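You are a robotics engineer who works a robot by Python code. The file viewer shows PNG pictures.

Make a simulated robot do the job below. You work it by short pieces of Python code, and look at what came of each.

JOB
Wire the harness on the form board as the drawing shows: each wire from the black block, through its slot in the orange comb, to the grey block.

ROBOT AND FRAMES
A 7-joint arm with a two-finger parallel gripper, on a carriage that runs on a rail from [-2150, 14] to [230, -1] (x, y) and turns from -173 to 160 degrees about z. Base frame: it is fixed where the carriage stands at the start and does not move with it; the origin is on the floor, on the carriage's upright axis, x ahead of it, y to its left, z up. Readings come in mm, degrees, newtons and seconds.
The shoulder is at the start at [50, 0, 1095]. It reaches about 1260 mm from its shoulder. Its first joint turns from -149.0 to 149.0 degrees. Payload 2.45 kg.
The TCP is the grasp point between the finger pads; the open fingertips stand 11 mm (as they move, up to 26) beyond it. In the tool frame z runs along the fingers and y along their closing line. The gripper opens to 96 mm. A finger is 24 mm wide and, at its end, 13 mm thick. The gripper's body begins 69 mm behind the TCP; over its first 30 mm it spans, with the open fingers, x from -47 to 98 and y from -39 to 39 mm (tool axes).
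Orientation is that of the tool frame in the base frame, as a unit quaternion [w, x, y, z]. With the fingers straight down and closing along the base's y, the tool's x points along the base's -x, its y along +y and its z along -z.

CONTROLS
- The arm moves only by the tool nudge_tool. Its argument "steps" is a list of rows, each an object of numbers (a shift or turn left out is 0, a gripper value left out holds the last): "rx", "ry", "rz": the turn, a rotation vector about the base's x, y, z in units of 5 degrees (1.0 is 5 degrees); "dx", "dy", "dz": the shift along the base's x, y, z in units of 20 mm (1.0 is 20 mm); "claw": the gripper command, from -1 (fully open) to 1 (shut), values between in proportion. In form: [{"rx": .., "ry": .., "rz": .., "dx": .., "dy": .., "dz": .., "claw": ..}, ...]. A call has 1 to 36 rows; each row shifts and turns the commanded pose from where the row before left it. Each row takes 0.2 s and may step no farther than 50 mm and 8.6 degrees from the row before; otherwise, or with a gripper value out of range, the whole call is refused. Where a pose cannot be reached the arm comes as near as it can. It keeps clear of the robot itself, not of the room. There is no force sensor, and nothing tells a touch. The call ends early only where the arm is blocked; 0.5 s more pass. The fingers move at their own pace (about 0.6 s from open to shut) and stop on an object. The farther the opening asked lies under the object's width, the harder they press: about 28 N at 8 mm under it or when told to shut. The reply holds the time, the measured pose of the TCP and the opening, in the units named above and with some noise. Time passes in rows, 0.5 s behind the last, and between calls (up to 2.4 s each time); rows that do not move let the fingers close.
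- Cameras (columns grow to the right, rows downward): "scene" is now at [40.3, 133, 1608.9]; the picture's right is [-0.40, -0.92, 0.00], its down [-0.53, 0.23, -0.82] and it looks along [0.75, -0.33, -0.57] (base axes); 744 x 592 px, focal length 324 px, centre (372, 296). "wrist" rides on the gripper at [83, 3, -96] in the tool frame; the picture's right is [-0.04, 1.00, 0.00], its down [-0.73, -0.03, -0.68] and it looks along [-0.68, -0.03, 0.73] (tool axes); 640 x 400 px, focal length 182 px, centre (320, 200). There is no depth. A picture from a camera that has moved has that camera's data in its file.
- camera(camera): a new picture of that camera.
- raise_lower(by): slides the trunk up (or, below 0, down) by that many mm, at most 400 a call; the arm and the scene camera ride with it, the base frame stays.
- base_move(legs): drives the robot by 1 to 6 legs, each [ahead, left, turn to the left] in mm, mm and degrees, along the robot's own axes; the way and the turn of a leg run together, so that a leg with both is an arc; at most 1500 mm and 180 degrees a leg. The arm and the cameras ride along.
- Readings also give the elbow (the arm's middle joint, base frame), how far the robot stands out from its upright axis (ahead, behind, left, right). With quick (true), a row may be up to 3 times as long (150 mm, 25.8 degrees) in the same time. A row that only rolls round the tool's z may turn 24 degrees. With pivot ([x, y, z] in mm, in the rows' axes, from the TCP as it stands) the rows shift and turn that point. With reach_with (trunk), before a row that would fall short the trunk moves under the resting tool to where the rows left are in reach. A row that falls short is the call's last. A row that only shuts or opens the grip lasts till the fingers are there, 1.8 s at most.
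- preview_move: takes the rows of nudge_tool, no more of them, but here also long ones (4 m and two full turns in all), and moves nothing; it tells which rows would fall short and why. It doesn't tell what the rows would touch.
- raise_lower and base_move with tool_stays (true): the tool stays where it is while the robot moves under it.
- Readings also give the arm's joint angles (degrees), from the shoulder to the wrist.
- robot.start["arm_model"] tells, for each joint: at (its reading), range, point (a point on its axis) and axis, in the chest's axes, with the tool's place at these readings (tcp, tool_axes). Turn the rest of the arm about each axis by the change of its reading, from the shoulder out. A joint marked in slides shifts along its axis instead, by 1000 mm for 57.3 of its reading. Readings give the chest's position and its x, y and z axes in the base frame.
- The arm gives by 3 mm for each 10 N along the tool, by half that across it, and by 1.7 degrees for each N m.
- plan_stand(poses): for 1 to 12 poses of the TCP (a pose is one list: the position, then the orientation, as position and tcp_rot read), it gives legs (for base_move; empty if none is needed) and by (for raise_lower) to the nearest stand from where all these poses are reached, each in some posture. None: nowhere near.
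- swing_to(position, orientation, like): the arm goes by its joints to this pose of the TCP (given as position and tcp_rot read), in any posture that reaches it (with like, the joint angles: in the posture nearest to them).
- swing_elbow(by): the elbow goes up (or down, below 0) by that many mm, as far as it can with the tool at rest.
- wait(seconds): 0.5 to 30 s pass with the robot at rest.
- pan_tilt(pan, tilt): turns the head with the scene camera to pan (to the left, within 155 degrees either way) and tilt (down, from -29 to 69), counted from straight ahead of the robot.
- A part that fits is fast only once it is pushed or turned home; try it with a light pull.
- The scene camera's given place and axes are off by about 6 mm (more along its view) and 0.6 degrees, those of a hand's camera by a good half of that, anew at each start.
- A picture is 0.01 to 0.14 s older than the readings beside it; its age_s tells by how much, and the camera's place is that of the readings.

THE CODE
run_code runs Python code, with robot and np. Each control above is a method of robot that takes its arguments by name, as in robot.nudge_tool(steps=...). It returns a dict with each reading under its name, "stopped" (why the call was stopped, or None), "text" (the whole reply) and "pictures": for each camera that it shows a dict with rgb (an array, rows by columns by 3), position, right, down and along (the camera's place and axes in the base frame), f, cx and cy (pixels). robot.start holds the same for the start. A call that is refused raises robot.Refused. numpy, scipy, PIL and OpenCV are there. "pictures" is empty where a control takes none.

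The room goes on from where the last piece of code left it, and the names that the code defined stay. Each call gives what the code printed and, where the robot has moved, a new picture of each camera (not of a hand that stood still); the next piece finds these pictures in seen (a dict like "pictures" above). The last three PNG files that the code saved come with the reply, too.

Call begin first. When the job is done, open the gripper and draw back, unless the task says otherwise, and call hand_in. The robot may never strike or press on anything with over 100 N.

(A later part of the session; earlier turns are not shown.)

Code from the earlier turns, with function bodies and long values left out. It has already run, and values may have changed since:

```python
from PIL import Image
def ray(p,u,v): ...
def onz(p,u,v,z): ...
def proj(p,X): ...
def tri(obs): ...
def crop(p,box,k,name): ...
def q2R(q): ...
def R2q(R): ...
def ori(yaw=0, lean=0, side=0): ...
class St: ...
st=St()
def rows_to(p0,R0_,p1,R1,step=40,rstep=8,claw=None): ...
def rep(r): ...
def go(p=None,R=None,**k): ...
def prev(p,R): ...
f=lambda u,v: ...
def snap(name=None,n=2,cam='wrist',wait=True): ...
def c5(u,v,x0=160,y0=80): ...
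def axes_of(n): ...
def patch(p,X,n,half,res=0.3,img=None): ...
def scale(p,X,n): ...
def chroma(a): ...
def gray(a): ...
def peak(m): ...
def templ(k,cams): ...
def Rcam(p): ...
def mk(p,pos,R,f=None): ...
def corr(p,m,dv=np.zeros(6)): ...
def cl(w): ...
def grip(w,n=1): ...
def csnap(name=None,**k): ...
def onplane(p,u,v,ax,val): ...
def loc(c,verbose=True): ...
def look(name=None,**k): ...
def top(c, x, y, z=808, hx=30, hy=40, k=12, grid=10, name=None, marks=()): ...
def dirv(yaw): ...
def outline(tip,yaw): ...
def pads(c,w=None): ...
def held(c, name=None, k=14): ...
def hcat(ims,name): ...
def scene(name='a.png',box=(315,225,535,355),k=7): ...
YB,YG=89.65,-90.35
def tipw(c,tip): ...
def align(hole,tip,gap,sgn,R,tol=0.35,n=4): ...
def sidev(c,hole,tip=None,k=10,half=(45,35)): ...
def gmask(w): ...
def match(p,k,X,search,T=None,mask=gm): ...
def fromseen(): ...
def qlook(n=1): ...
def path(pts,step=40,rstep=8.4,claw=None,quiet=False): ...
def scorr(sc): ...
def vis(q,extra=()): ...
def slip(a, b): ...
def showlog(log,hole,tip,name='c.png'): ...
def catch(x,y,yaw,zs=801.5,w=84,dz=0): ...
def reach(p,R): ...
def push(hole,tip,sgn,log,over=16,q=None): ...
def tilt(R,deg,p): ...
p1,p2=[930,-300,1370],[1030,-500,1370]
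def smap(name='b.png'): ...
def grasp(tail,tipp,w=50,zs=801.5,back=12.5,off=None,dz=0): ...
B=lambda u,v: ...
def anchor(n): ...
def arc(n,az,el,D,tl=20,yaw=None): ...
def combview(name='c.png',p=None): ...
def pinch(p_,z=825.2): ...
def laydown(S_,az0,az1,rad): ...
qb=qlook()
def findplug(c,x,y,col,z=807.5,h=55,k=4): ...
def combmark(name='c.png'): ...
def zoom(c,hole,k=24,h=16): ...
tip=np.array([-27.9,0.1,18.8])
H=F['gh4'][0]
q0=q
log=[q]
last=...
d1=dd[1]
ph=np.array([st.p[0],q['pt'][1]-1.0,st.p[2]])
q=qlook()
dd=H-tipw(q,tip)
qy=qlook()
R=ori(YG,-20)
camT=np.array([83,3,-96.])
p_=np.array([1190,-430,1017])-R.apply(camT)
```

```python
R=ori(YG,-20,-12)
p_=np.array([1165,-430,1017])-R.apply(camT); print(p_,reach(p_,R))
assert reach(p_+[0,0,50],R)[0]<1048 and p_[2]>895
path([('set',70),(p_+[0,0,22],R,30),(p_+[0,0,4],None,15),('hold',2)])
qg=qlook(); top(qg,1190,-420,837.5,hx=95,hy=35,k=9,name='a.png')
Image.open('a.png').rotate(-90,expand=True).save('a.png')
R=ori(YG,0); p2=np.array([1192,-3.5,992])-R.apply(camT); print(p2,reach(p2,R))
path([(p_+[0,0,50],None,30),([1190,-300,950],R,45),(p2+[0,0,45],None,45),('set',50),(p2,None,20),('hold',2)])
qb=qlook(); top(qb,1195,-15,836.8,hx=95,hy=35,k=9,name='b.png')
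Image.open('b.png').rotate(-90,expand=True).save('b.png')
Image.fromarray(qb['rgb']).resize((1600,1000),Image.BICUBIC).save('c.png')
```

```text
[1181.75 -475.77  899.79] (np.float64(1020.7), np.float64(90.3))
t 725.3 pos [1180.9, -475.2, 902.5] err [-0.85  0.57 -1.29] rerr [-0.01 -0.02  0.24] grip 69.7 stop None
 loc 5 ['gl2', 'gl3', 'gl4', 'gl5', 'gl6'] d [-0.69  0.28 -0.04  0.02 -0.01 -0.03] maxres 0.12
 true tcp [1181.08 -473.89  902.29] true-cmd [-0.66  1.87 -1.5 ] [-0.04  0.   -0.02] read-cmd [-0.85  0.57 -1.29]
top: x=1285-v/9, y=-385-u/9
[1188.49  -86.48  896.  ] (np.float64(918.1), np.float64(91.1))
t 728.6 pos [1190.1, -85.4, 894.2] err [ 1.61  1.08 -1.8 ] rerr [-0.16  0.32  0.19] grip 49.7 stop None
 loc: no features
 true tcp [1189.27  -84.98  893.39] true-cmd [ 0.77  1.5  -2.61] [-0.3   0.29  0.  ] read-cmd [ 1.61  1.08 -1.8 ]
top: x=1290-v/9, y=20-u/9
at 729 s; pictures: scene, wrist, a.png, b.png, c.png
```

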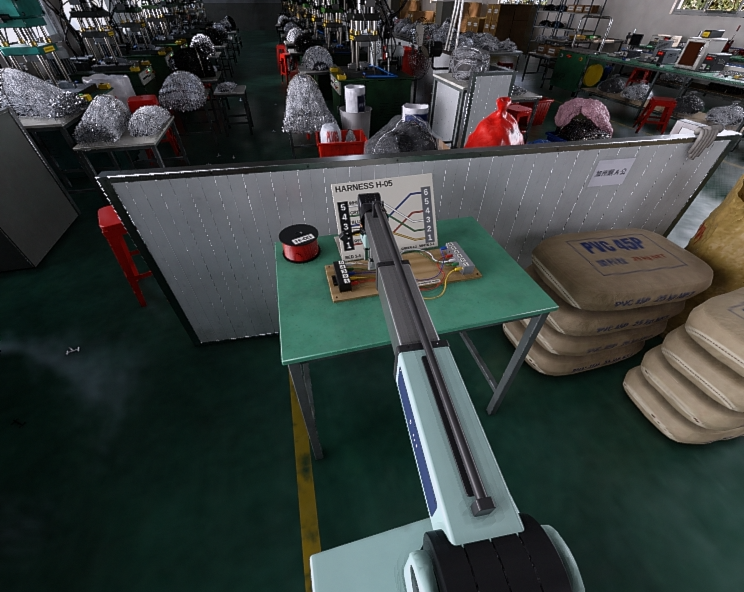

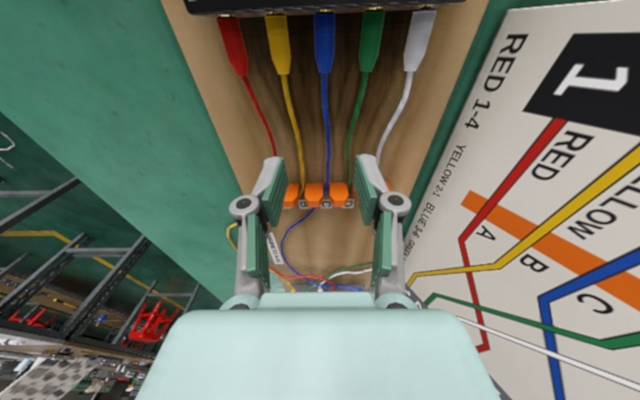

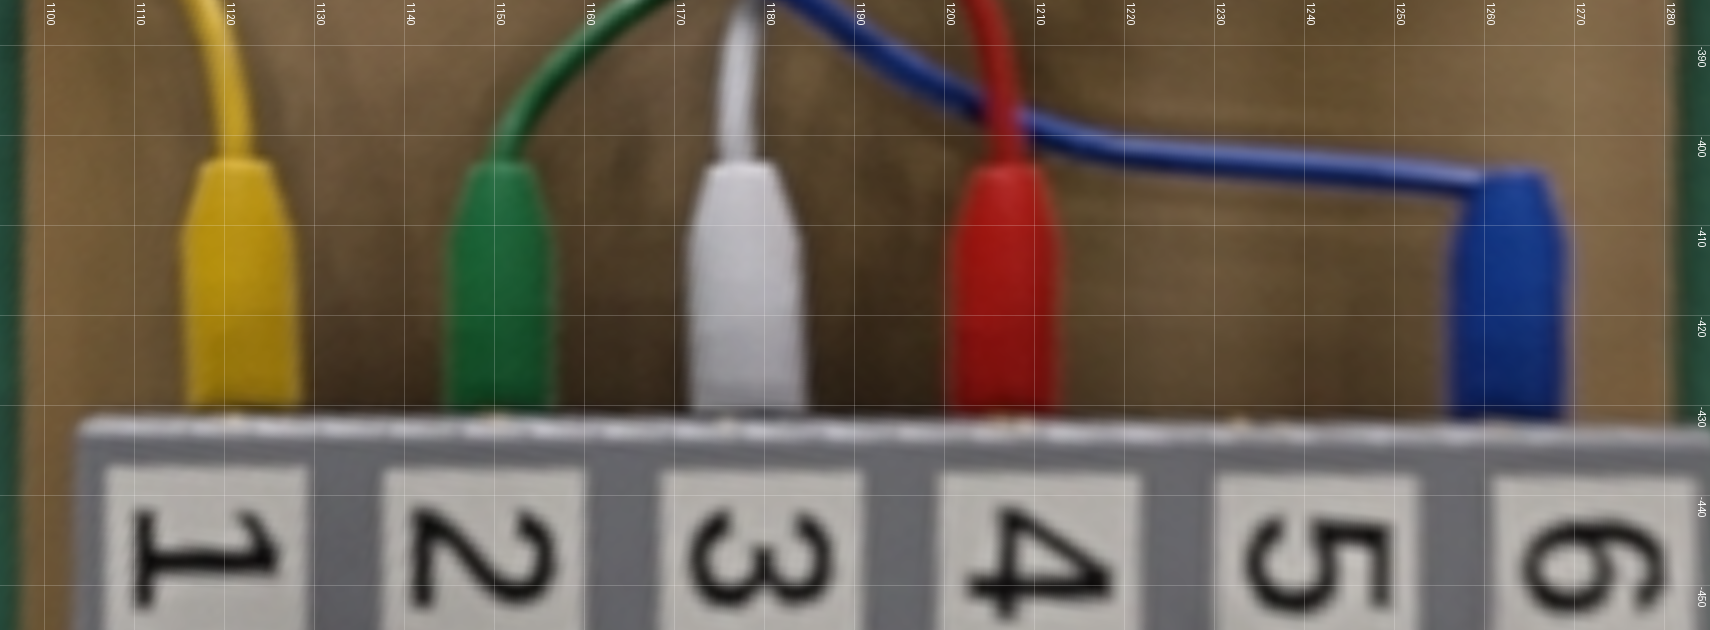

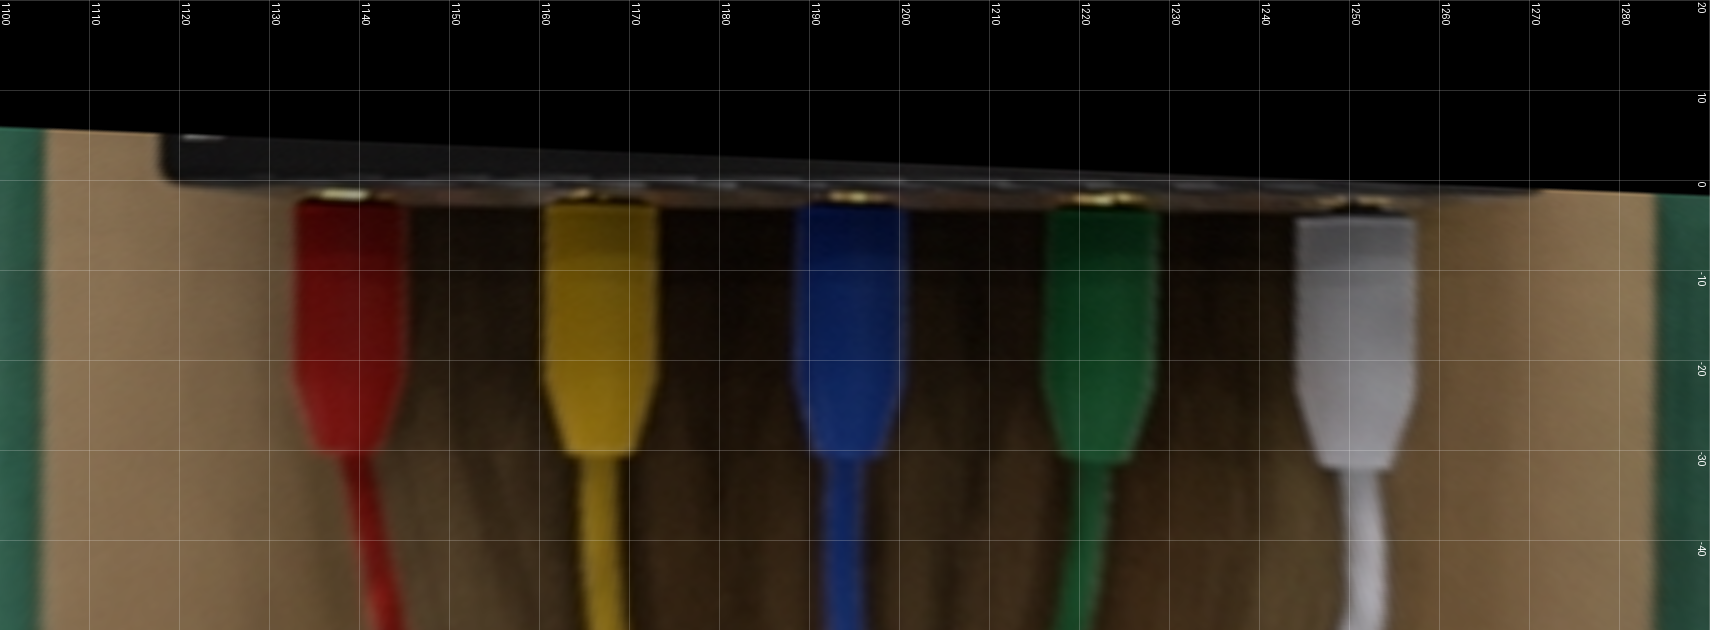

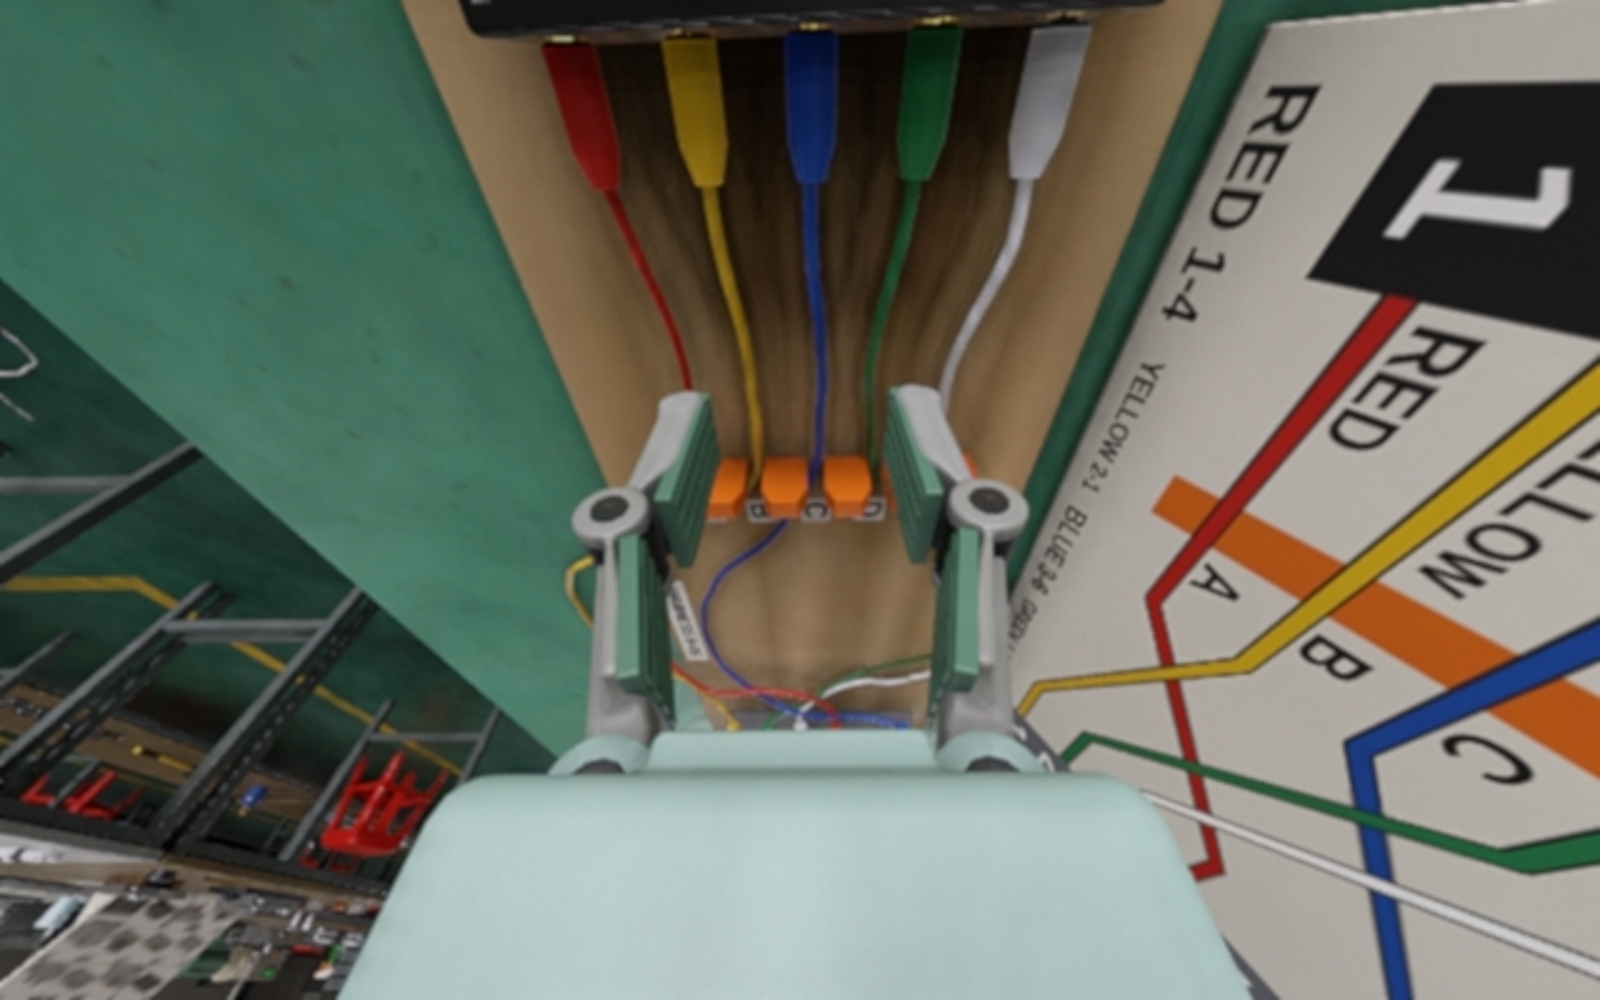

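```python
path([('set',90),([1190,-140,915],None,30),('hold',2)])
q1=qlook(); i1=crop(q1,(230,95,410,185),9,'a.png')
path([([1190,-205,905],None,30),('hold',2)])
q2=qlook(); i2=crop(q2,(190,0,450,150),6,'b.png')
```

```text
t 729.7 pos [1187.3, -140.1, 915.3] err [-2.7 -0.1  0.3] rerr [-0.16  0.32  0.19] grip 89.3 stop None
 loc 4 ['LB', 'LC', 'LD', 'H1'] d [ 0.6   0.01  0.28 -0.03 -0.02  0.06] maxres 0.11
 true tcp [1189.1  -139.43  913.94] true-cmd [-0.9   0.57 -1.06] [-0.22  0.26  0.06] read-cmd [-2.7 -0.1  0.3]
t 730.7 pos [1187.8, -203.7, 903.3] err [-2.2  1.3 -1.7] rerr [-0.08  0.24  0.19] grip 89.3 stop None
 loc 4 ['LB', 'LC', 'LD', 'H2'] d [ 0.78 -0.49  0.3  -0.01 -0.05 -0.05] maxres 0.10
 true tcp [1188.98 -203.49  903.63] true-cmd [-1.02  1.51 -1.37] [-0.13  0.18 -0.03] read-cmd [-2.2  1.3 -1.7]
at 731 s; pictures: scene, wrist, a.png, b.png
```

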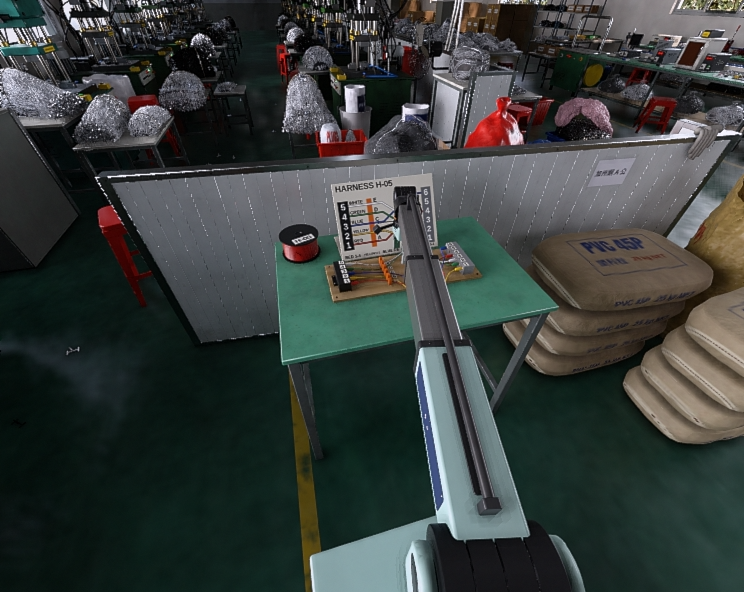

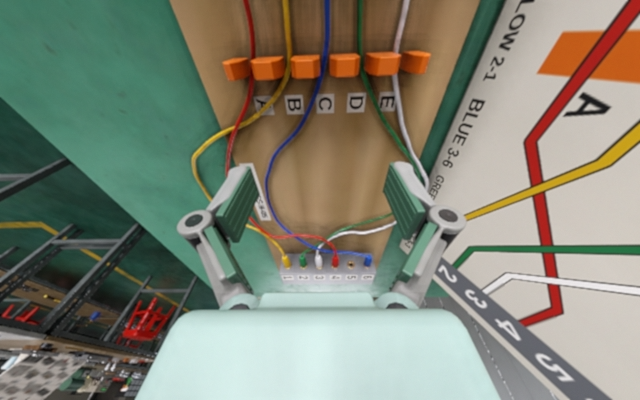

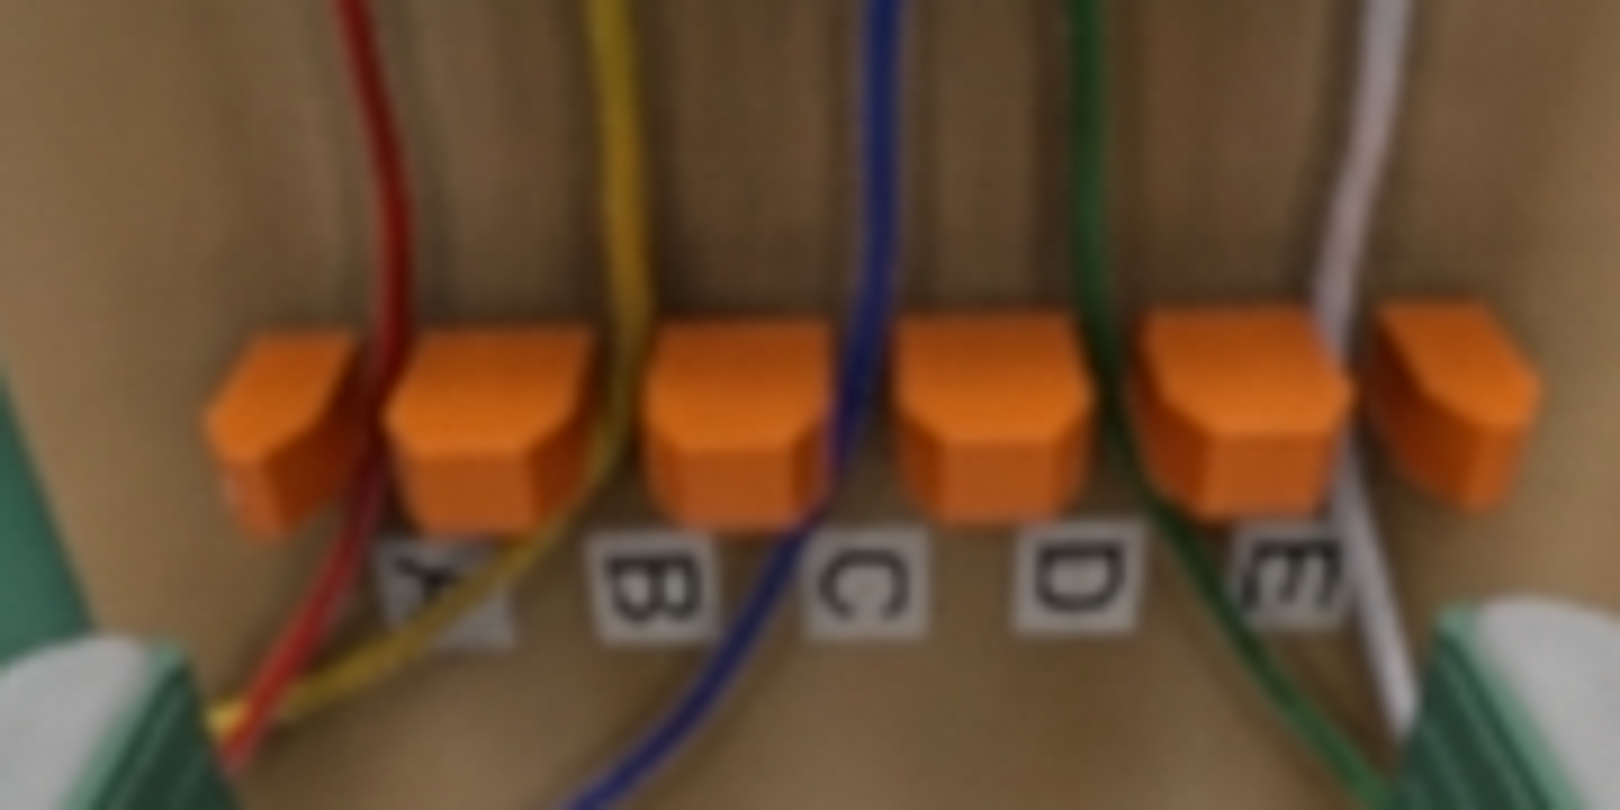

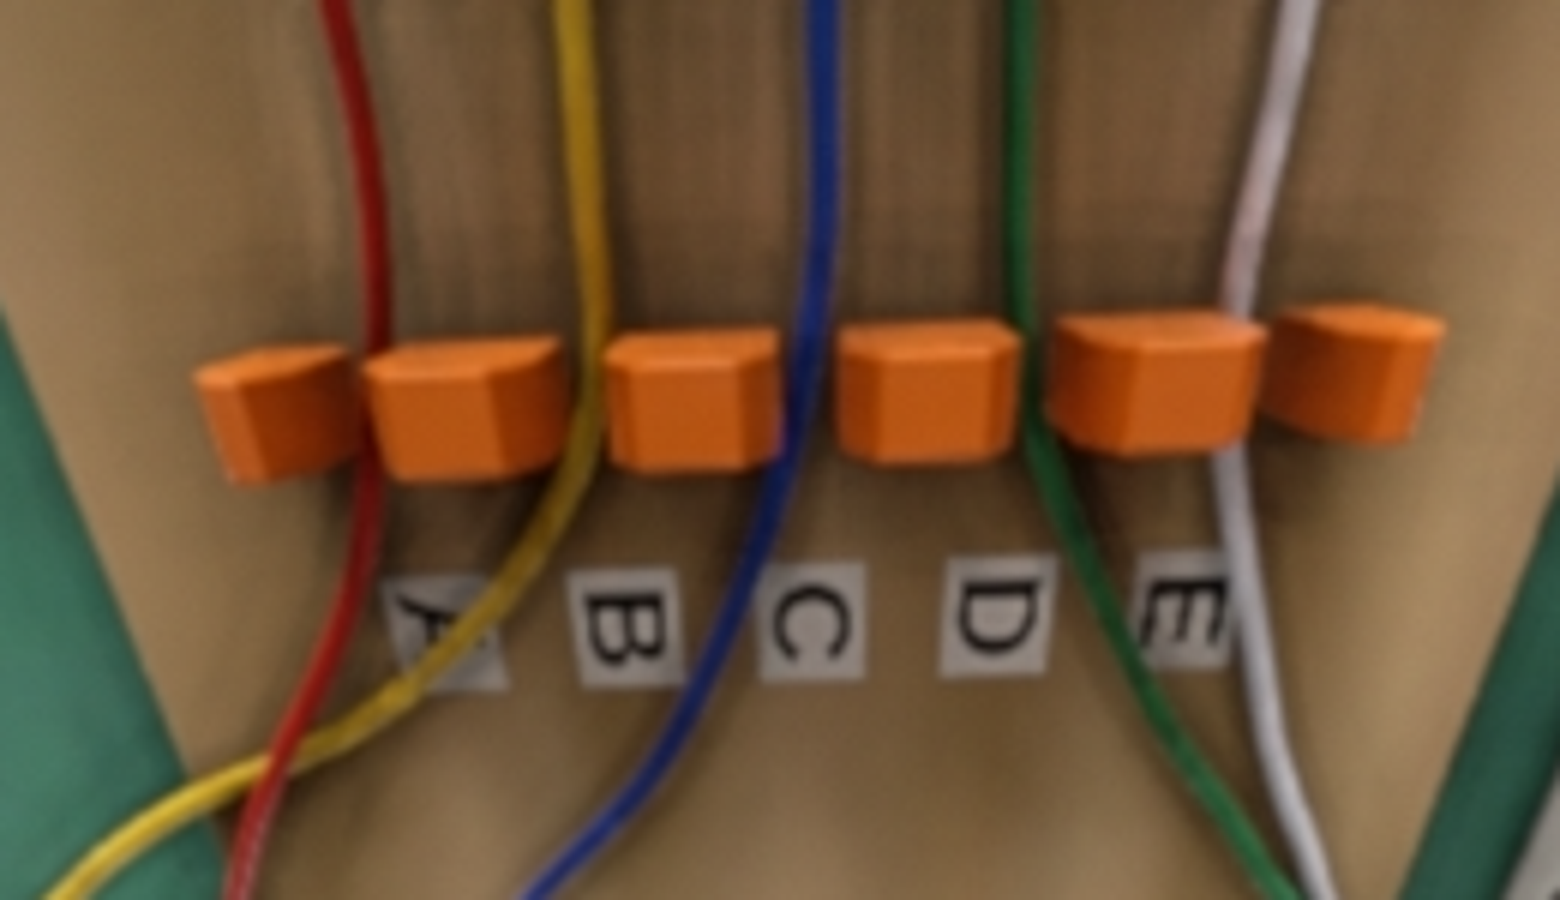

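```python
path([('set',96),([1150,-220,1010],None,40),([900,-450,1060],None,48),([760,-520,1060],None,48),('hold',1)])
s1=robot.camera(camera='scene')['pictures']['scene']
r=robot.wait(seconds=12); print(r['position'],r['grip_width'])
s2=robot.camera(camera='scene')['pictures']['scene']
crop(s1,(270,165,500,315),7,'a.png'); crop(s2,(270,165,500,315),7,'b.png')
```

```text
t 734.2 pos [758.5, -520.4, 1058.5] err [-1.5 -0.4 -1.5] rerr [-0.08  0.24  0.19] grip 95.7 stop None
[757.9, -519.6, 1057.8] 95.7
at 746 s; pictures: scene, wrist, a.png, b.png
```

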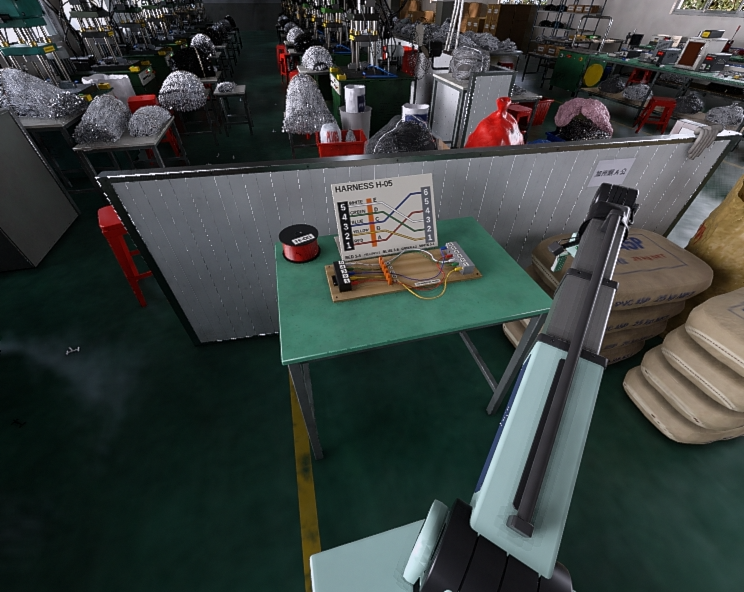

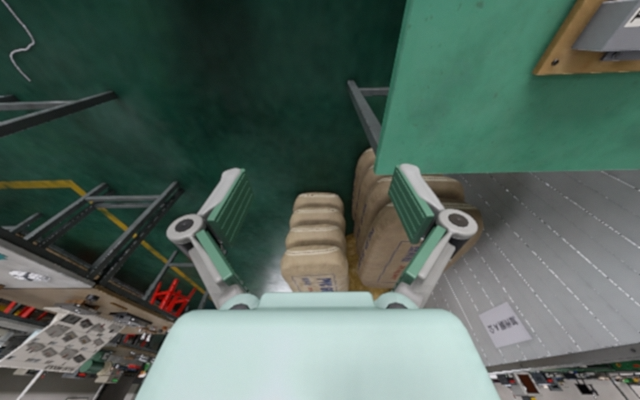

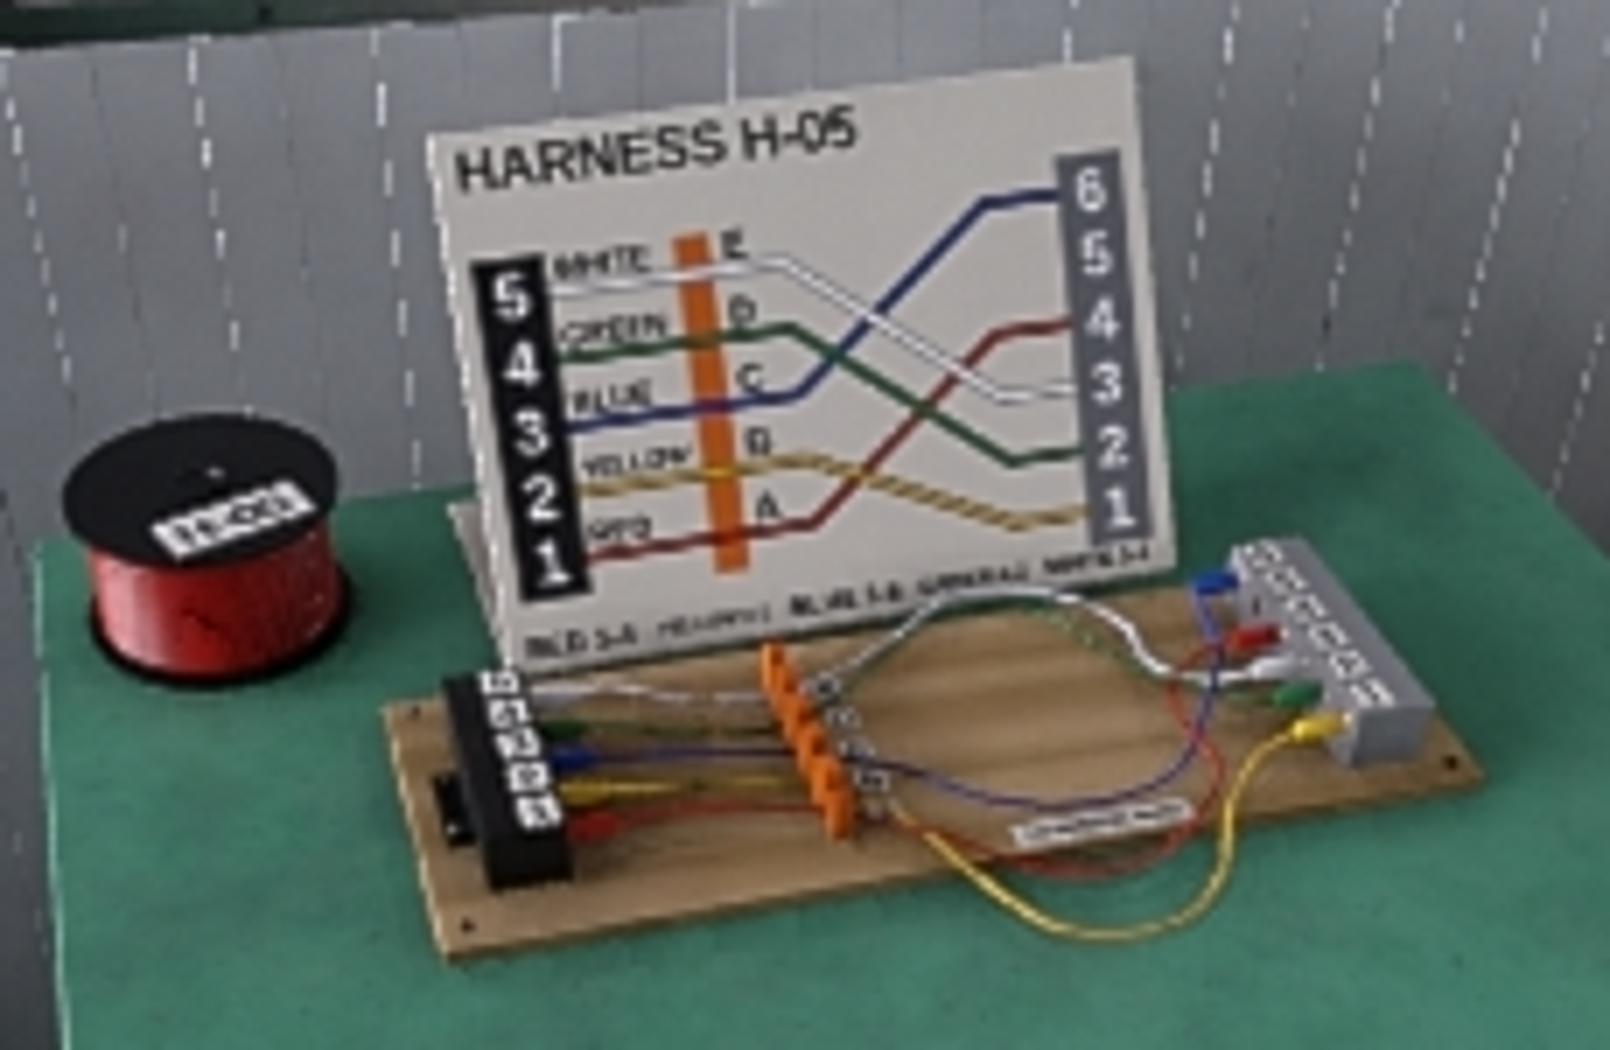

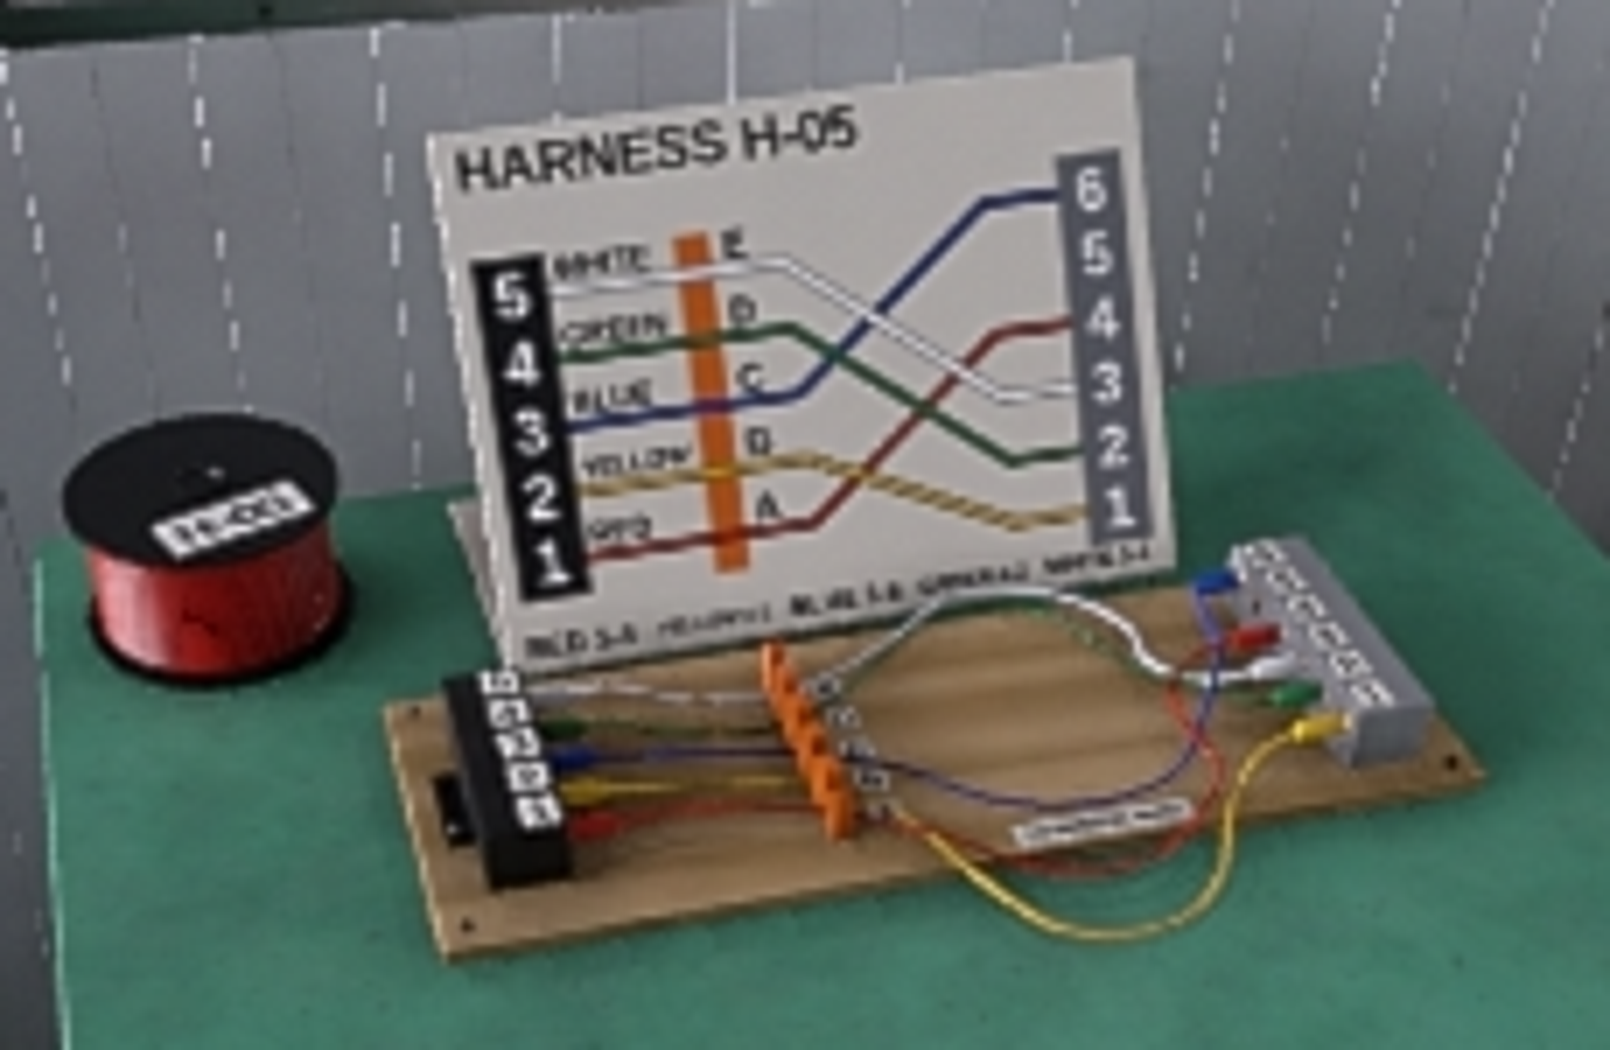

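Request:
hand_in()

```text
Handed in.
```

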